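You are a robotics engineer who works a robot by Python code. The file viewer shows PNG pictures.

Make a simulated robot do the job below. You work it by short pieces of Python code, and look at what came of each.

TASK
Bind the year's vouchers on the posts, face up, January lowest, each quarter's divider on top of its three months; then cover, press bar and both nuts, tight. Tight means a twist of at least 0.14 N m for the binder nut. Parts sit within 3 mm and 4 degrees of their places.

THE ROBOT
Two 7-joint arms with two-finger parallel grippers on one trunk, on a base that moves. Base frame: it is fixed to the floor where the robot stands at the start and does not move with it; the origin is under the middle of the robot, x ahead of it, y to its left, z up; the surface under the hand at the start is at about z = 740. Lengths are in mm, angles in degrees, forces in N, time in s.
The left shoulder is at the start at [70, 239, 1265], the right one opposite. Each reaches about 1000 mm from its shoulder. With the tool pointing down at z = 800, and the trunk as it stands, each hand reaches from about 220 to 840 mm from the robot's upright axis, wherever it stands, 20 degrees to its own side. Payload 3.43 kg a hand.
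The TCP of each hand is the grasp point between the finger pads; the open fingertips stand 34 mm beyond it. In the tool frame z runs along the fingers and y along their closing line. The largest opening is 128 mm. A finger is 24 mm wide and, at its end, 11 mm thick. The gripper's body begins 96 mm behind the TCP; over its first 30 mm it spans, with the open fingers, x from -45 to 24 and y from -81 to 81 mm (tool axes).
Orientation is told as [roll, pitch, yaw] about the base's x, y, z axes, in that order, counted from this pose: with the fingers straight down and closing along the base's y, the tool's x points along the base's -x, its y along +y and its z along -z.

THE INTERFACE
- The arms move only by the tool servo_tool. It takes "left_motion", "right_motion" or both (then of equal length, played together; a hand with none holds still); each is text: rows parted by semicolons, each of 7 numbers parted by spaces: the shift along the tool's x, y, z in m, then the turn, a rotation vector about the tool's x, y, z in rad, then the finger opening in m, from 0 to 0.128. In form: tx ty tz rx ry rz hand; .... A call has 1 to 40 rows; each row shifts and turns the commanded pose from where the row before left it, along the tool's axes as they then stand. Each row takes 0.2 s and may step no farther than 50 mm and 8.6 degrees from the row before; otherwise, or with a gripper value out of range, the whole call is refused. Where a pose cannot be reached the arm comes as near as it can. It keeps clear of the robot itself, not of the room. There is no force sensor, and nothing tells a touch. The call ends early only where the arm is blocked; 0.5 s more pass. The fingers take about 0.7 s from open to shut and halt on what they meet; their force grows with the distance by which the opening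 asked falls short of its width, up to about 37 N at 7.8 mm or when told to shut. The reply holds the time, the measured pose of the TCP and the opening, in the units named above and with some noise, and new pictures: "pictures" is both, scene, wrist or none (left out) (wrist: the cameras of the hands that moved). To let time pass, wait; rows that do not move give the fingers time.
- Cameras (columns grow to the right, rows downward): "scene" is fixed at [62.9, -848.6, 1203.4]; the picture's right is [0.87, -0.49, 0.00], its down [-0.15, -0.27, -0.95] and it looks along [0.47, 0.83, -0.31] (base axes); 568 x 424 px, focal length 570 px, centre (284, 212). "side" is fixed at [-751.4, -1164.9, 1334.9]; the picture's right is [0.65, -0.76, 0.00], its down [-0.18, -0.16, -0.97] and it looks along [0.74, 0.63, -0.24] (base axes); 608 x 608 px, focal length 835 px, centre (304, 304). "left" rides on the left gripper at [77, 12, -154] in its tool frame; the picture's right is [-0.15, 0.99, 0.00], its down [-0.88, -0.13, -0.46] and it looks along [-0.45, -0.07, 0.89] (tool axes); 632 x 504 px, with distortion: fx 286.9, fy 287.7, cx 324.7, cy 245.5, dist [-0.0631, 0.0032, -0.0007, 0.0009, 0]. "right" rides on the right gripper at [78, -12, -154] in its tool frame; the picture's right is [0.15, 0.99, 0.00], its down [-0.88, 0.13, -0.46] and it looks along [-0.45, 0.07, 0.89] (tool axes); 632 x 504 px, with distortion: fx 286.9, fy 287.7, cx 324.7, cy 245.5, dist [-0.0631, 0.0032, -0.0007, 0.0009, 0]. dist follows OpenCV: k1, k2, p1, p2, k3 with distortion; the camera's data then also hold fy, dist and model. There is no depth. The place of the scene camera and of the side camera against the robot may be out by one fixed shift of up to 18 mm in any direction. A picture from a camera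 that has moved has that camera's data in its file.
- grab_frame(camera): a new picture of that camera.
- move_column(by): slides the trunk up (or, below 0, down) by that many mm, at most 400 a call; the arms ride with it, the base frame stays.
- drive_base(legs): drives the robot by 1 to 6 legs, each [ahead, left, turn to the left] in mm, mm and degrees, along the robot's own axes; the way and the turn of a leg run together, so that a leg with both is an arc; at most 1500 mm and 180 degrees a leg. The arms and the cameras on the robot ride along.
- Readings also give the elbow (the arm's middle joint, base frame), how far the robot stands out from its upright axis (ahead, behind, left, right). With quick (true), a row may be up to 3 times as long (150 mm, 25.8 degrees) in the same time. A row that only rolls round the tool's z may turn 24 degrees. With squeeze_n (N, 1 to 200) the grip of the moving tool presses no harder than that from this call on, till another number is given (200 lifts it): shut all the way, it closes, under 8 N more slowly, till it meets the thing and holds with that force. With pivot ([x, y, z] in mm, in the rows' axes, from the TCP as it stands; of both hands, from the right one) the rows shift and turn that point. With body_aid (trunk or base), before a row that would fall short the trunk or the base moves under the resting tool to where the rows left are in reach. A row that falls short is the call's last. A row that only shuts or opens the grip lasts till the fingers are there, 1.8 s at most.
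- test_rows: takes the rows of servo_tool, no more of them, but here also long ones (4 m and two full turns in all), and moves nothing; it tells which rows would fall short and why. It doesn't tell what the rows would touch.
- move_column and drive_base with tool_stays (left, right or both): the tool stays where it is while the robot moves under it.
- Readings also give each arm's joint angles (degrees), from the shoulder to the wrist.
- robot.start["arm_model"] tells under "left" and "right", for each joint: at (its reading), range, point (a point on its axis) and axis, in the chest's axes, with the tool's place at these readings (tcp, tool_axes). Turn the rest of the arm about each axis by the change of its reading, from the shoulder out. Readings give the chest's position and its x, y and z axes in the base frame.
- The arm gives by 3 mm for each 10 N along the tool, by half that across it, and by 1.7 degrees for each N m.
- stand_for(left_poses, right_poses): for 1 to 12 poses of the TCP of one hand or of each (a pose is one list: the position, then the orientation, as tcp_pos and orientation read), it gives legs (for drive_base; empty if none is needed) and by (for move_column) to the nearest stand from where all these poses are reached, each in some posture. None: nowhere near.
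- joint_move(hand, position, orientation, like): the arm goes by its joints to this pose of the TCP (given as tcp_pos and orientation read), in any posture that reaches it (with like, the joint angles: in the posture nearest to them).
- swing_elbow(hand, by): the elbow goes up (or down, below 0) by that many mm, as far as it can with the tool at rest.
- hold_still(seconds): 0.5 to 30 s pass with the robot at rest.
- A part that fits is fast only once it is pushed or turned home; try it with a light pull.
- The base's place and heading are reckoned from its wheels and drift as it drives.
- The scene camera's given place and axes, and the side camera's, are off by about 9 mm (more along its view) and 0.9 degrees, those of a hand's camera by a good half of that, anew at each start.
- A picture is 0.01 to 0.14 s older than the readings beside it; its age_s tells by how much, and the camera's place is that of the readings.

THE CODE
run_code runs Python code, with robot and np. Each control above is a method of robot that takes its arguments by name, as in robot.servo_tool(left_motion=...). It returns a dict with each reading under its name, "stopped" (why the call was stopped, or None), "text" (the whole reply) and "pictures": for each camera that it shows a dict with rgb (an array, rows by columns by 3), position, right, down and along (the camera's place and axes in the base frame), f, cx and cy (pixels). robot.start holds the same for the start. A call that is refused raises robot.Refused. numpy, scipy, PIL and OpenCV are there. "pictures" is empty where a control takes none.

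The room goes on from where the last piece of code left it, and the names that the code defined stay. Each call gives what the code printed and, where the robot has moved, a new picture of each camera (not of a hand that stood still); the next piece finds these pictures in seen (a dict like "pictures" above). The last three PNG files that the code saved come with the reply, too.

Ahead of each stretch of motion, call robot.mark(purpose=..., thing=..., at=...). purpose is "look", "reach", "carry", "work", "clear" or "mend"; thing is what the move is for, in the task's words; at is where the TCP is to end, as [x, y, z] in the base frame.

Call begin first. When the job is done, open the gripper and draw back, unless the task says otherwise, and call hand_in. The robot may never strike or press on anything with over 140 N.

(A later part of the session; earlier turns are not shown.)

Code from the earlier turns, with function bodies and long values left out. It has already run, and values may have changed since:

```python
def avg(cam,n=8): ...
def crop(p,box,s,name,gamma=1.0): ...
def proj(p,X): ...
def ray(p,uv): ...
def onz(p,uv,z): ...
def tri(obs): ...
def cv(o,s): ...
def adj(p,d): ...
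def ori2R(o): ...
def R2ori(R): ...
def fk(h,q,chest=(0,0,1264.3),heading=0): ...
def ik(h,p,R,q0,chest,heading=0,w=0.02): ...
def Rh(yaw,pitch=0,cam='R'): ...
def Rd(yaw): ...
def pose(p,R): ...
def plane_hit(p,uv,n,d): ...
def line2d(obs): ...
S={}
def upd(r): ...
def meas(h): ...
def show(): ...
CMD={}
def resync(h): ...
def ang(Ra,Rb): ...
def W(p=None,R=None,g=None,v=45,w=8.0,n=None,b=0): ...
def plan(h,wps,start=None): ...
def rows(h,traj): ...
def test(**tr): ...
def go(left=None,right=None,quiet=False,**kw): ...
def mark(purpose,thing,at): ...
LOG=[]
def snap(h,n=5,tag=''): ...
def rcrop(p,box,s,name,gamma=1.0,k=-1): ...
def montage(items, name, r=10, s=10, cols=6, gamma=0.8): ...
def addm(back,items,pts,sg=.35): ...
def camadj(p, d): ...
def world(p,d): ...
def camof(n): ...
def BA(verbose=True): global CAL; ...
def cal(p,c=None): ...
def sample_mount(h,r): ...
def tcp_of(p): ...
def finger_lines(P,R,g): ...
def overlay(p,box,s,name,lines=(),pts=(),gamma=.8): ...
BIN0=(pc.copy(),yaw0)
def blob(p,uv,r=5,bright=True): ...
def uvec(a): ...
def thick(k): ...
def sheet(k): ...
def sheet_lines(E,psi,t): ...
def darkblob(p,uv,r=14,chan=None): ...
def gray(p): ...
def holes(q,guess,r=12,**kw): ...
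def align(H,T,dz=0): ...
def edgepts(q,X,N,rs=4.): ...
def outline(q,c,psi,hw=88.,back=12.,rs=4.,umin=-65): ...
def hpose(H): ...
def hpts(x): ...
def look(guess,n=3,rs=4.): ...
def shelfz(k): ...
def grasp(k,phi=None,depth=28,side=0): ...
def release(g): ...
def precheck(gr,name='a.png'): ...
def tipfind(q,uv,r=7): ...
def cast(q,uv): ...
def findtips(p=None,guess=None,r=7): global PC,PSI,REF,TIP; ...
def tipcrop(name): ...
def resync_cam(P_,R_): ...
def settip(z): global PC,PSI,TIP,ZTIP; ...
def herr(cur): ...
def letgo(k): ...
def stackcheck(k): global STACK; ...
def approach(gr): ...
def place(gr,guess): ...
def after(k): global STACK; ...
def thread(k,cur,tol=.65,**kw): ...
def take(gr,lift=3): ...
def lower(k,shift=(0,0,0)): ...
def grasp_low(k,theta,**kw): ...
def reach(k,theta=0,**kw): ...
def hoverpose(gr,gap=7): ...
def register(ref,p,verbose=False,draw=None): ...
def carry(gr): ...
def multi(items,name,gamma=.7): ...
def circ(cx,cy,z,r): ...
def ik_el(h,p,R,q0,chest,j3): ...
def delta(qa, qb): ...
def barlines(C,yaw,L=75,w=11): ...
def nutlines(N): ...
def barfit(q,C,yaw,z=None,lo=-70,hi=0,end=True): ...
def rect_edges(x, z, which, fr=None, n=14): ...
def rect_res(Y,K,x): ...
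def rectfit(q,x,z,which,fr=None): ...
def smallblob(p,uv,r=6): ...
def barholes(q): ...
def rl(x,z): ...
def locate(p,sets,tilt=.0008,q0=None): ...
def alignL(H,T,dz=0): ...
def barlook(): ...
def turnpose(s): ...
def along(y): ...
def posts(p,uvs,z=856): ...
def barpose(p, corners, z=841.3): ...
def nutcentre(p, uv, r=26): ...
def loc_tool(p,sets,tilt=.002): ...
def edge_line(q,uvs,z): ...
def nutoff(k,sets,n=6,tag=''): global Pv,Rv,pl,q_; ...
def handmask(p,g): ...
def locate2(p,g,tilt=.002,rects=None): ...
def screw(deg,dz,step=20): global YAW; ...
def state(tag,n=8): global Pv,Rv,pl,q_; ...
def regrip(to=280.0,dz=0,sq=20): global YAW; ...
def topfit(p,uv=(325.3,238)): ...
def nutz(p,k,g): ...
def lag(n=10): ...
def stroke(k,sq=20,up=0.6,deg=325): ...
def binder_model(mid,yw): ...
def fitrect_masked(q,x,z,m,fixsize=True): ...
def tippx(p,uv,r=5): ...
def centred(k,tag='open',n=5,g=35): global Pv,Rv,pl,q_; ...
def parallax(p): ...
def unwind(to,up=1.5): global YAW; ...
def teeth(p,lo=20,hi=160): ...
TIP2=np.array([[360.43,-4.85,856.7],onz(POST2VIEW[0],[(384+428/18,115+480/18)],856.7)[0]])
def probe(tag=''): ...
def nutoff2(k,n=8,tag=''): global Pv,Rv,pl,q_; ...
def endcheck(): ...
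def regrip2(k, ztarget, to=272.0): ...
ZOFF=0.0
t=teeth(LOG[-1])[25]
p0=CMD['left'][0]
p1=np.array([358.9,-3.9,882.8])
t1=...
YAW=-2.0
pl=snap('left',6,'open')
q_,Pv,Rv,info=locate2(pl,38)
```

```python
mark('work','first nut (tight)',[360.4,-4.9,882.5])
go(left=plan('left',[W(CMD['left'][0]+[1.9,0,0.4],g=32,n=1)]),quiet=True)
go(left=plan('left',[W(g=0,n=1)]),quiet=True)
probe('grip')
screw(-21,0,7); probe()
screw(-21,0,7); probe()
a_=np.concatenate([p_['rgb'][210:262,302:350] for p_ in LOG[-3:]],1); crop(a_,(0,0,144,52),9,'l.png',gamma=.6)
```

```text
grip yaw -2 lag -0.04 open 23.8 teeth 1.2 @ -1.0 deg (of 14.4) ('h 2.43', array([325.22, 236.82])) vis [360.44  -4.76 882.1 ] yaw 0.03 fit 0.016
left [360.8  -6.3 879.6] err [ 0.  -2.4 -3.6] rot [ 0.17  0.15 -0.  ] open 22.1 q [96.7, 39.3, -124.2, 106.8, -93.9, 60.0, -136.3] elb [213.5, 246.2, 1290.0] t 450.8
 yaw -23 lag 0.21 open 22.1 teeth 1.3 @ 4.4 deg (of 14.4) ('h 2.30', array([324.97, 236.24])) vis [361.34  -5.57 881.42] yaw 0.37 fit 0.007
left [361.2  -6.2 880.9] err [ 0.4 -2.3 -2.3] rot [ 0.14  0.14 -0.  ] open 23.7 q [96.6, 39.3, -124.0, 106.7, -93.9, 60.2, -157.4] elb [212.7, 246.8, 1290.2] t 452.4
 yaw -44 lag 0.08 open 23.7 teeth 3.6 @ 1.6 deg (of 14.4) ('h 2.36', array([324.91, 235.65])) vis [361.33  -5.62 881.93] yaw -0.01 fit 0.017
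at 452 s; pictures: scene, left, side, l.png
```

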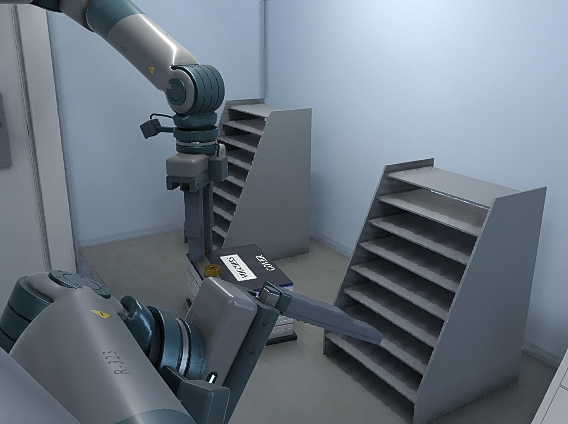

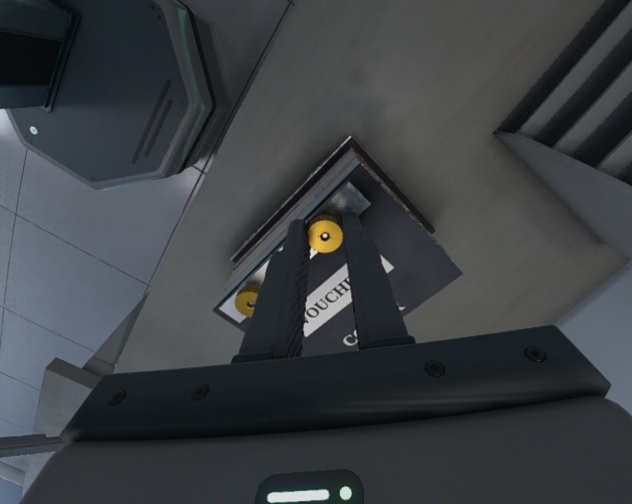

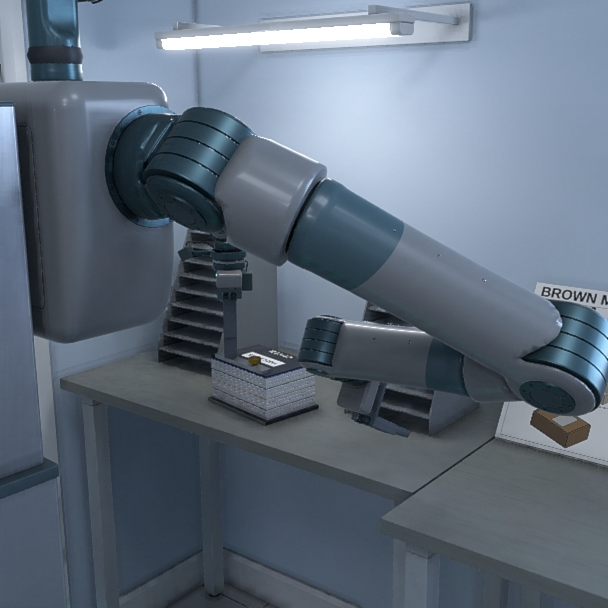

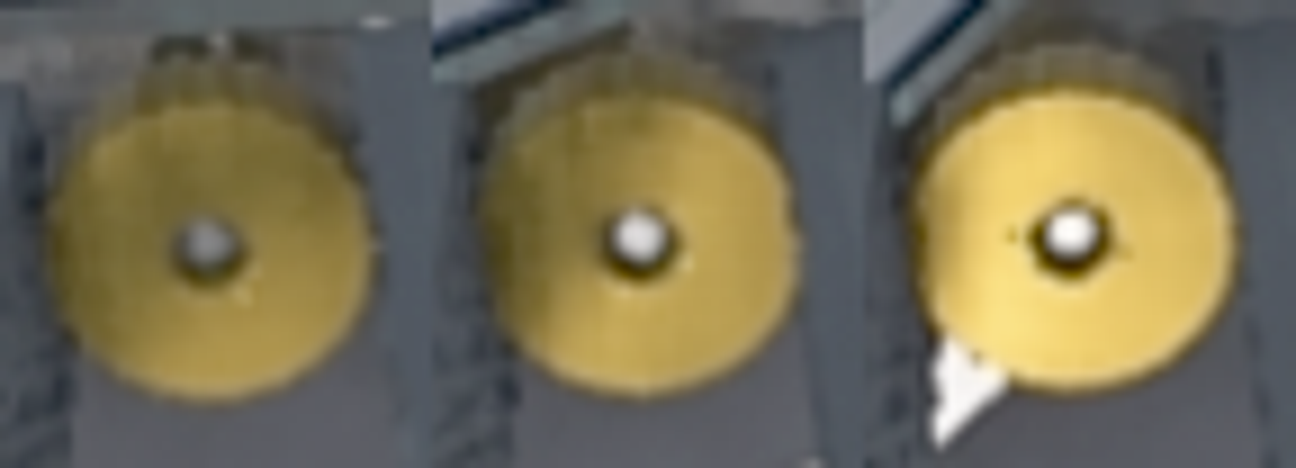

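```python
p0=CMD['left'][0]; tgt=np.array([325,-15,990.])
mark('clear','first nut',tgt)
go(left=plan('left',[W(g=45,n=1)]),quiet=True)
t1=plan('left',[W(p0+[0,0,16],n=1),W(p0+[-4,0,45],Rd(-37),60,n=1,b=1),W(tgt,Rd(-15),90,n=3)])
go(left=t1)
pl=snap('left',10,'final'); ps=avg('scene',10); pd_=avg('side',14)
crop(pl,(170,110,470,330),4.2,'l.png',gamma=.7); crop(ps,(160,215,320,355),7,'s.png',gamma=.7); crop(pd_,(195,330,335,435),9,'d.png',gamma=.7)
```

```text
left [326.1 -16.6 986. ] err [ 1.1 -1.6 -4. ] rot [ 0.17 -0.15 -0.2 ] open 90.7 q [107.0, 42.8, -120.6, 117.8, -87.8, 67.8, -124.2] elb [187.6, 269.0, 1348.7] t 455.2
at 455 s; pictures: scene, left, side, l.png, s.png, d.png
```

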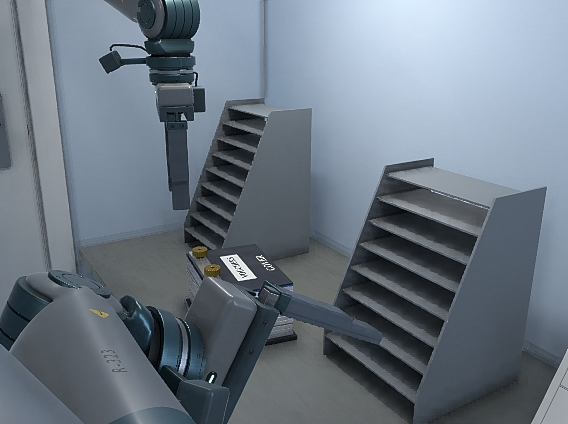

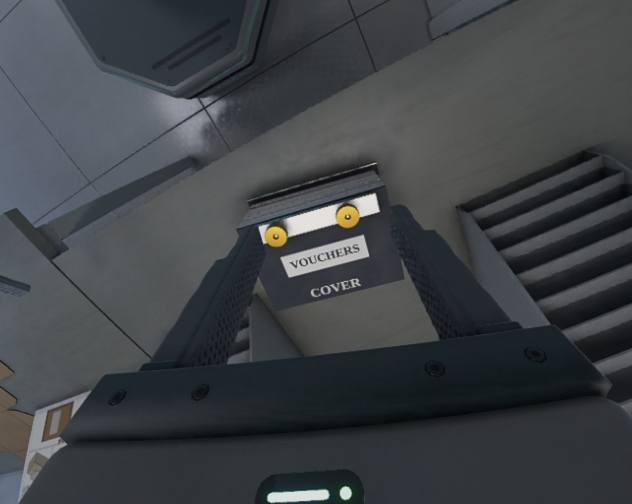

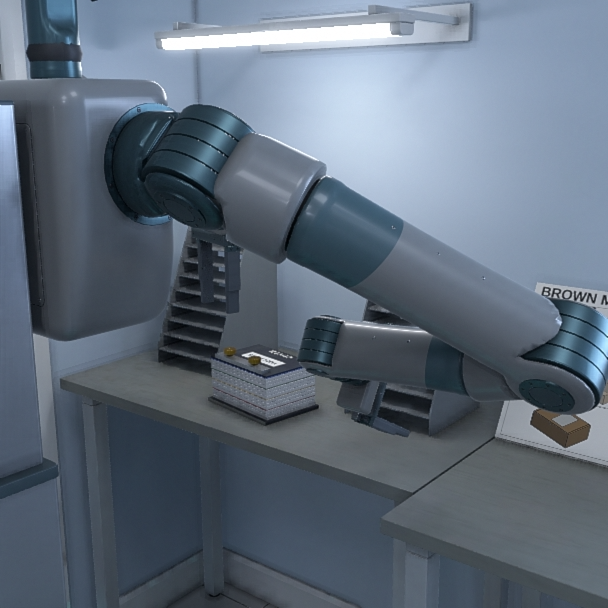

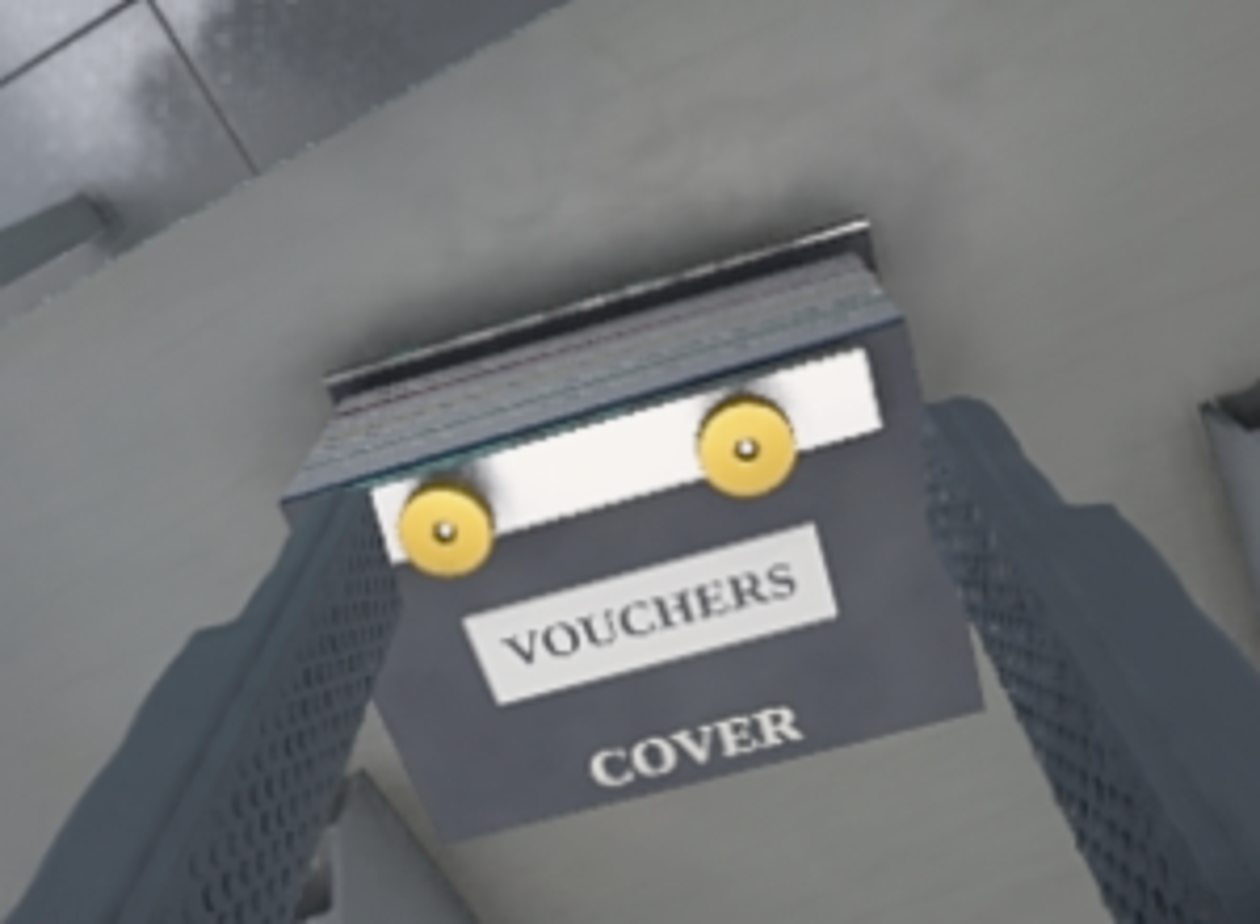

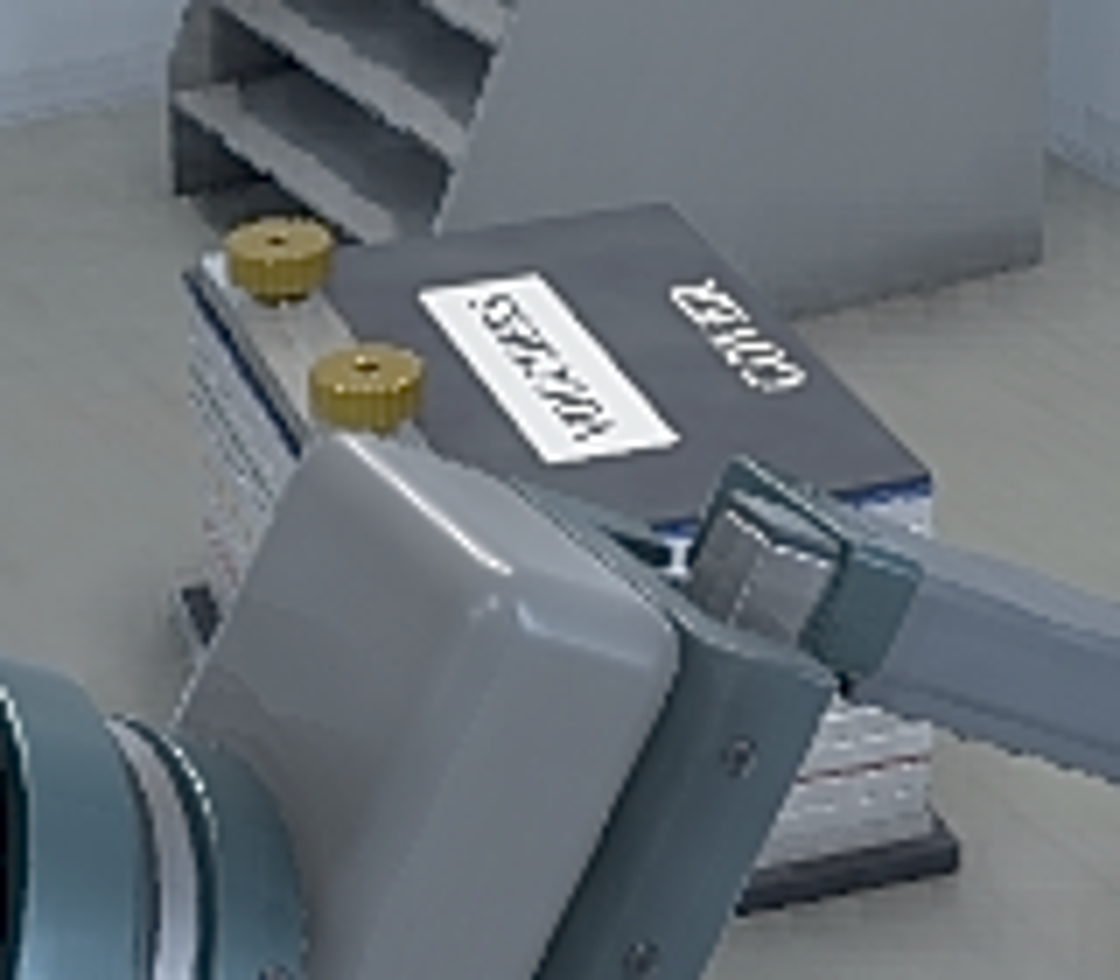

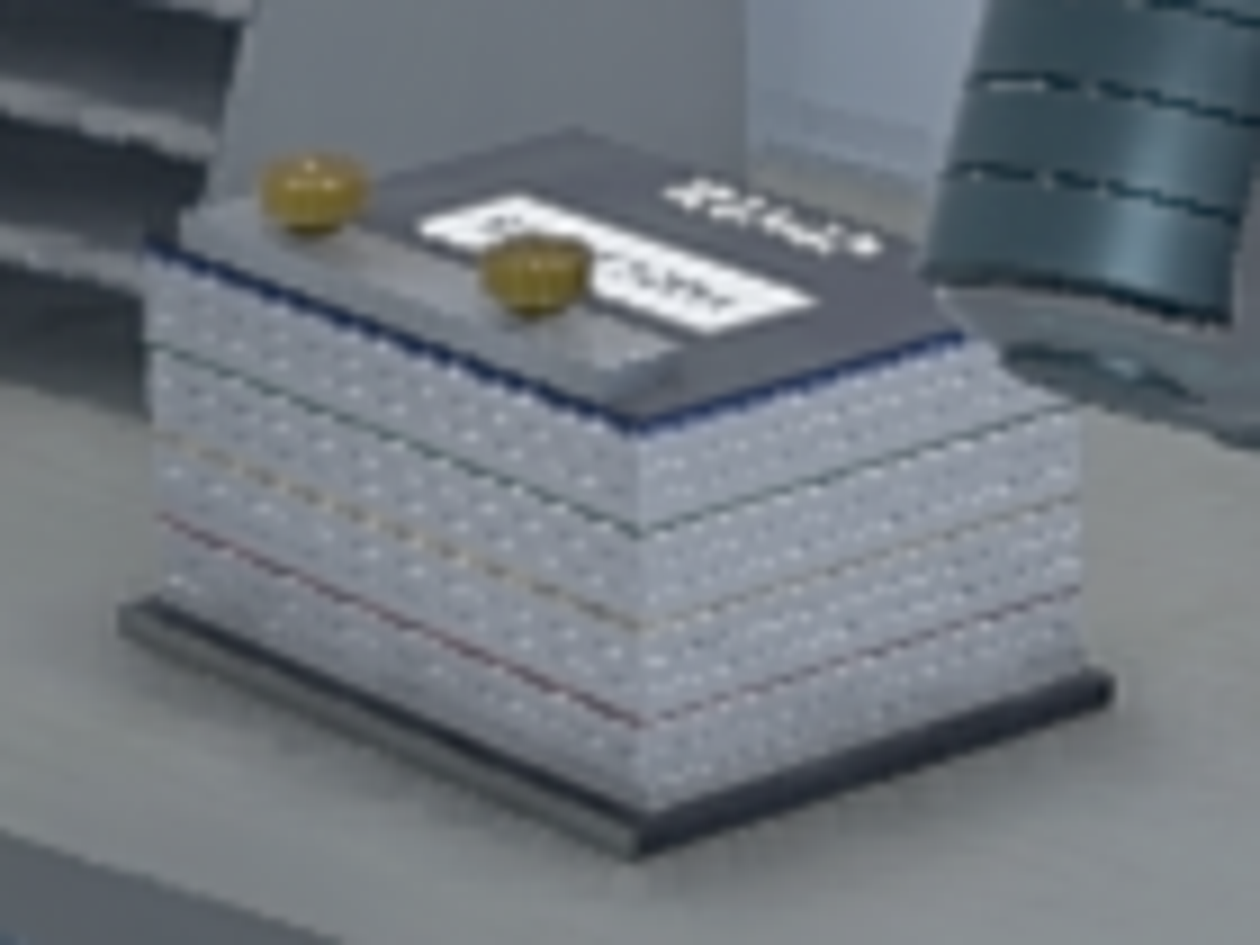

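```python
s0=robot.start['pictures']['scene']; d0=robot.start['pictures']['side']
crop(np.concatenate([s0['rgb'],ps['rgb']],1),(0,0,1136,424),1.4,'s.png',gamma=.8)
def rectc(mid,yw,back,front,hw,z):
    u,v=uvec(yw),uvec(yw+90); m=np.r_[mid[:2],z]; return [m+front*u+hw*v,m+front*u-hw*v,m-back*u-hw*v,m-back*u+hw*v,m+front*u+hw*v]
d=TIP2[1]-TIP2[0]; yw=np.degrees(np.arctan2(-d[0],d[1]))%360; mid=TIP2.mean(0)
print('turn',yw-BIN0[1],'centre shift',((mid-51*uvec(yw))-(BIN0[0]-51*uvec(BIN0[1])))[:2],'post shift',(mid-BIN0[0])[:2])
q0=cal(s0,'scene'); q0['rgb']=s0['rgb']
overlay(q0,(160,260,330,370),7,'s0.png',lines=[rectc(BIN0[0],BIN0[1],118.5,18.5,93.5,749)],gamma=.7)
qd=cal(pd_,'side')
overlay(qd,(195,330,335,435),9,'d.png',lines=[rectc(mid,yw,118.5,18.5,93.5,749)],gamma=.7)
q_,Pv,Rv,info=locate2(pl,90.7); print(info); c_=cv((170,110),4.2); print(onz(q_,[c_(746,447),c_(446,530)],856.7),TIP2)
print('cover corners',onz(q_,[c_(904,322),c_(985,710),c_(445,843),c_(283,503)],835.2)-mid)
show()
```

```text
turn 24.460411868140767 centre shift [-7.45  9.15] post shift [-14.62 -11.23]
([11, 24, 24, 24], 0.011, array([ 0.1, -0.5,  1. ]))
[[360.54  -4.94 856.7 ]
 [350.22 -84.05 856.7 ]] [[360.43  -4.85 856.7 ]
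 [350.49 -84.1  856.7 ]]
cover corners [[  -1.79   87.84  -21.5 ]
 [ 121.44   72.75  -21.5 ]
 [  99.71 -100.12  -21.5 ]
 [ -23.21  -84.5   -21.5 ]]
left [326.1, -16.6, 986.0] [0.2, -0.1, -15.2] open 90.7 q [107.0, 42.8, -120.6, 117.8, -87.8, 67.8, -124.2] elb [187.6, 269.0, 1348.7]
right [289.2, -470.4, 900.4] [-60.3, -0.2, 92.7] open 118.1 q [46.0, 54.5, -96.6, 140.9, -19.9, -85.6, 4.1] elb [65.3, -813.8, 1074.1]
t 455.2 chest [-198.8, -245.5, 1269.8] stopped None
at 455 s; pictures: s.png, s0.png, d.png
```

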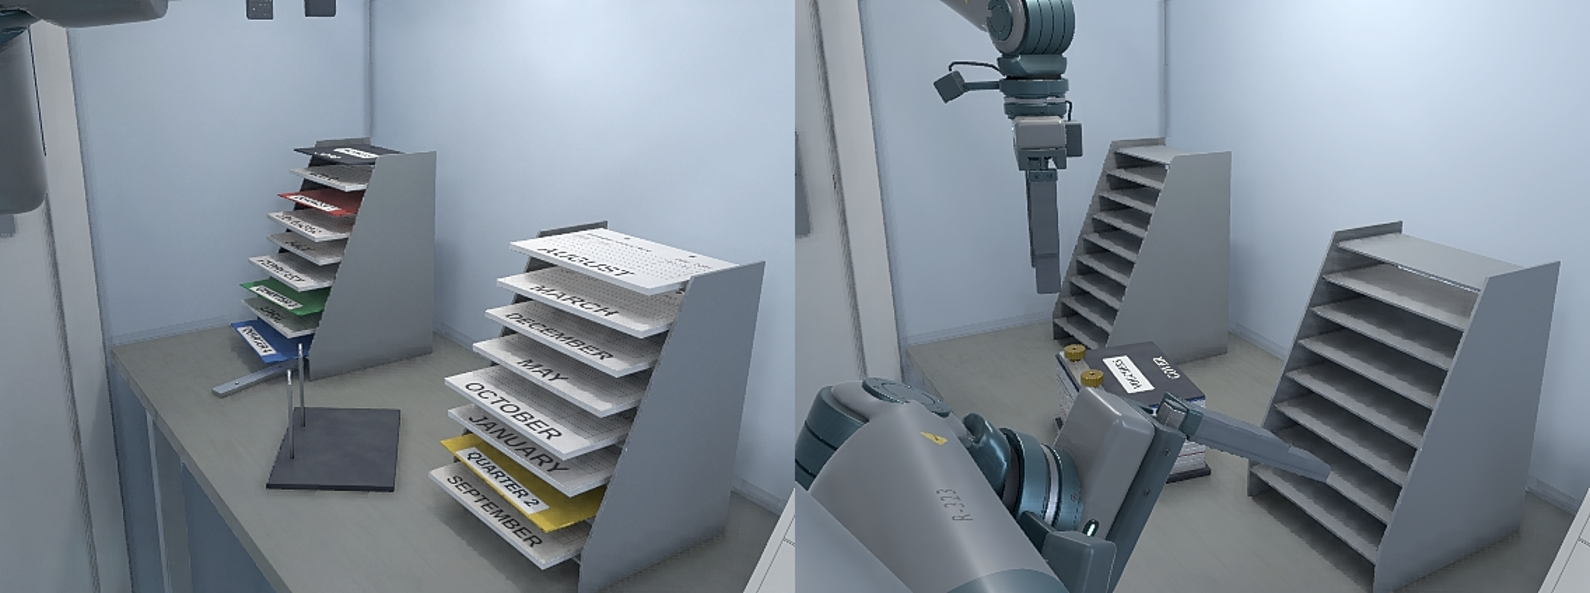

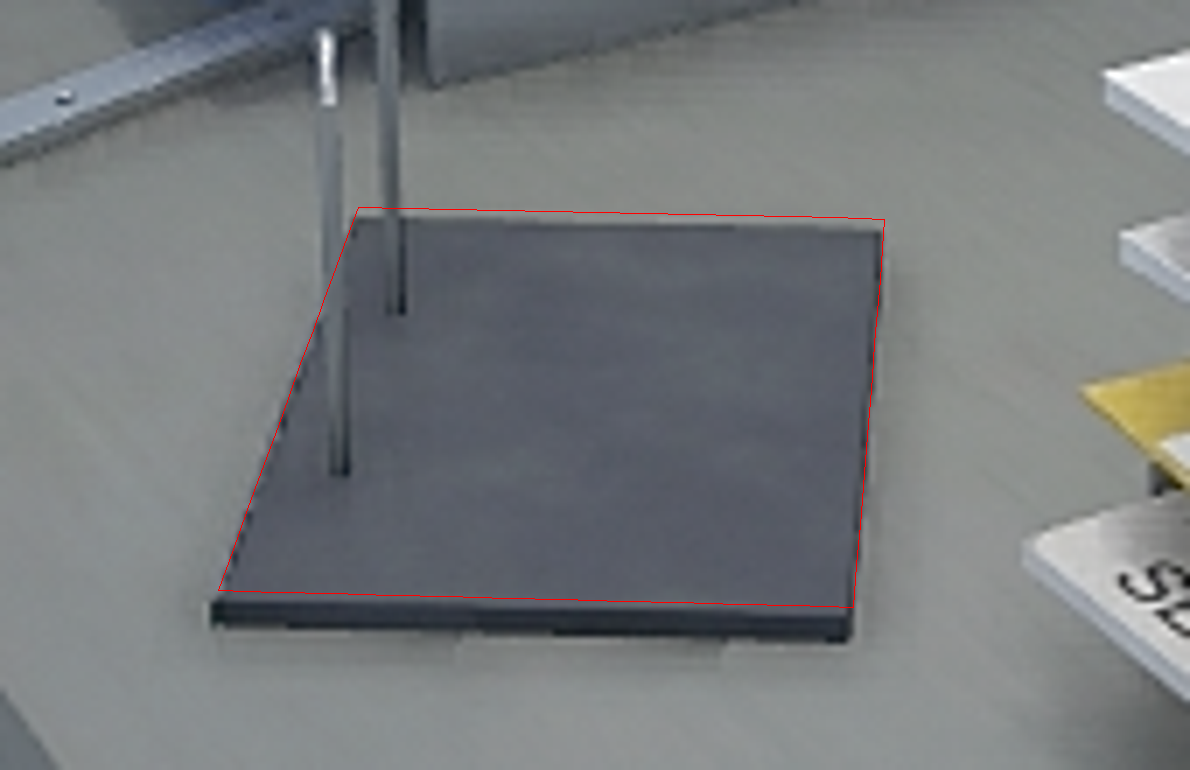

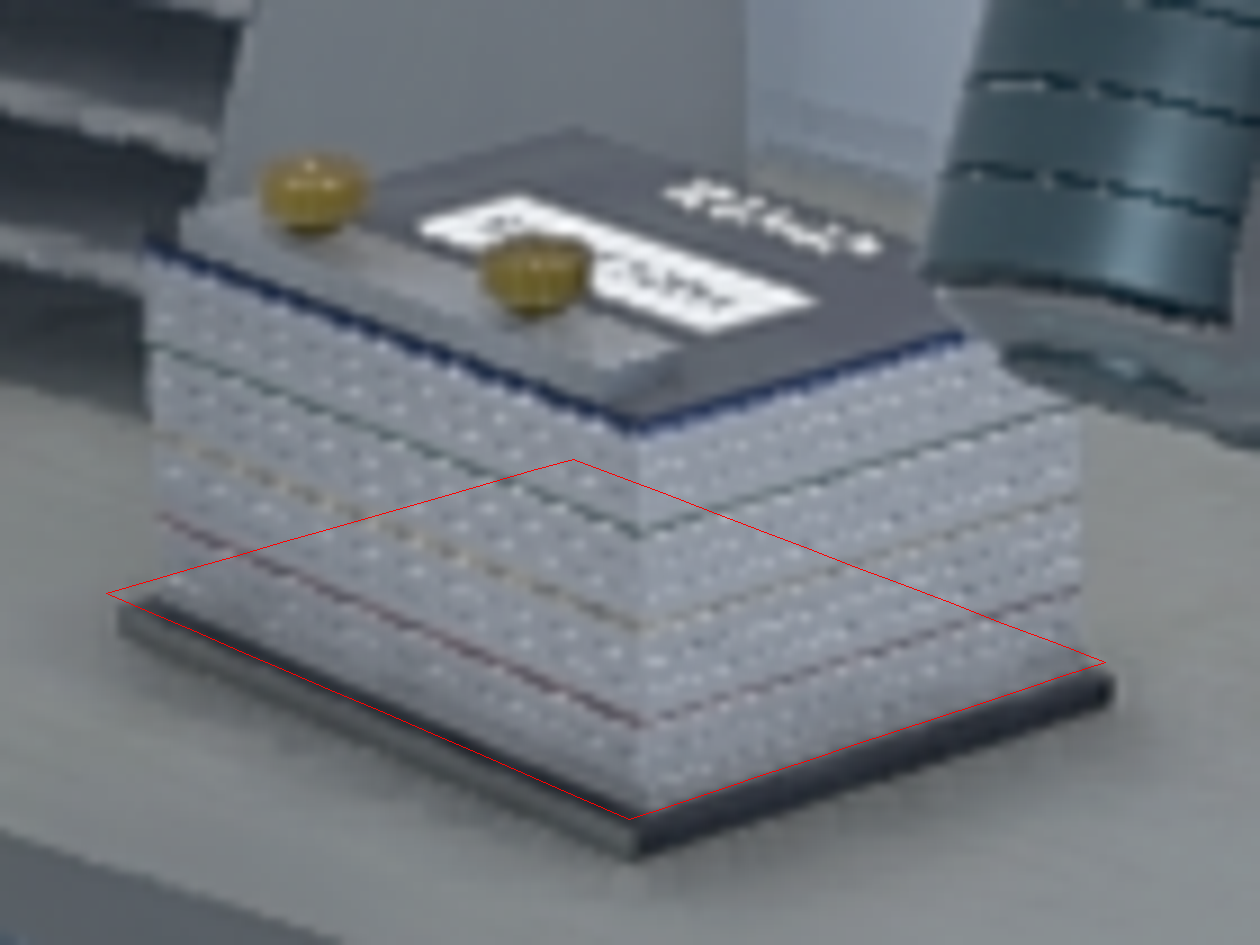

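Request:
hand_in()

```text
Handed in.
```

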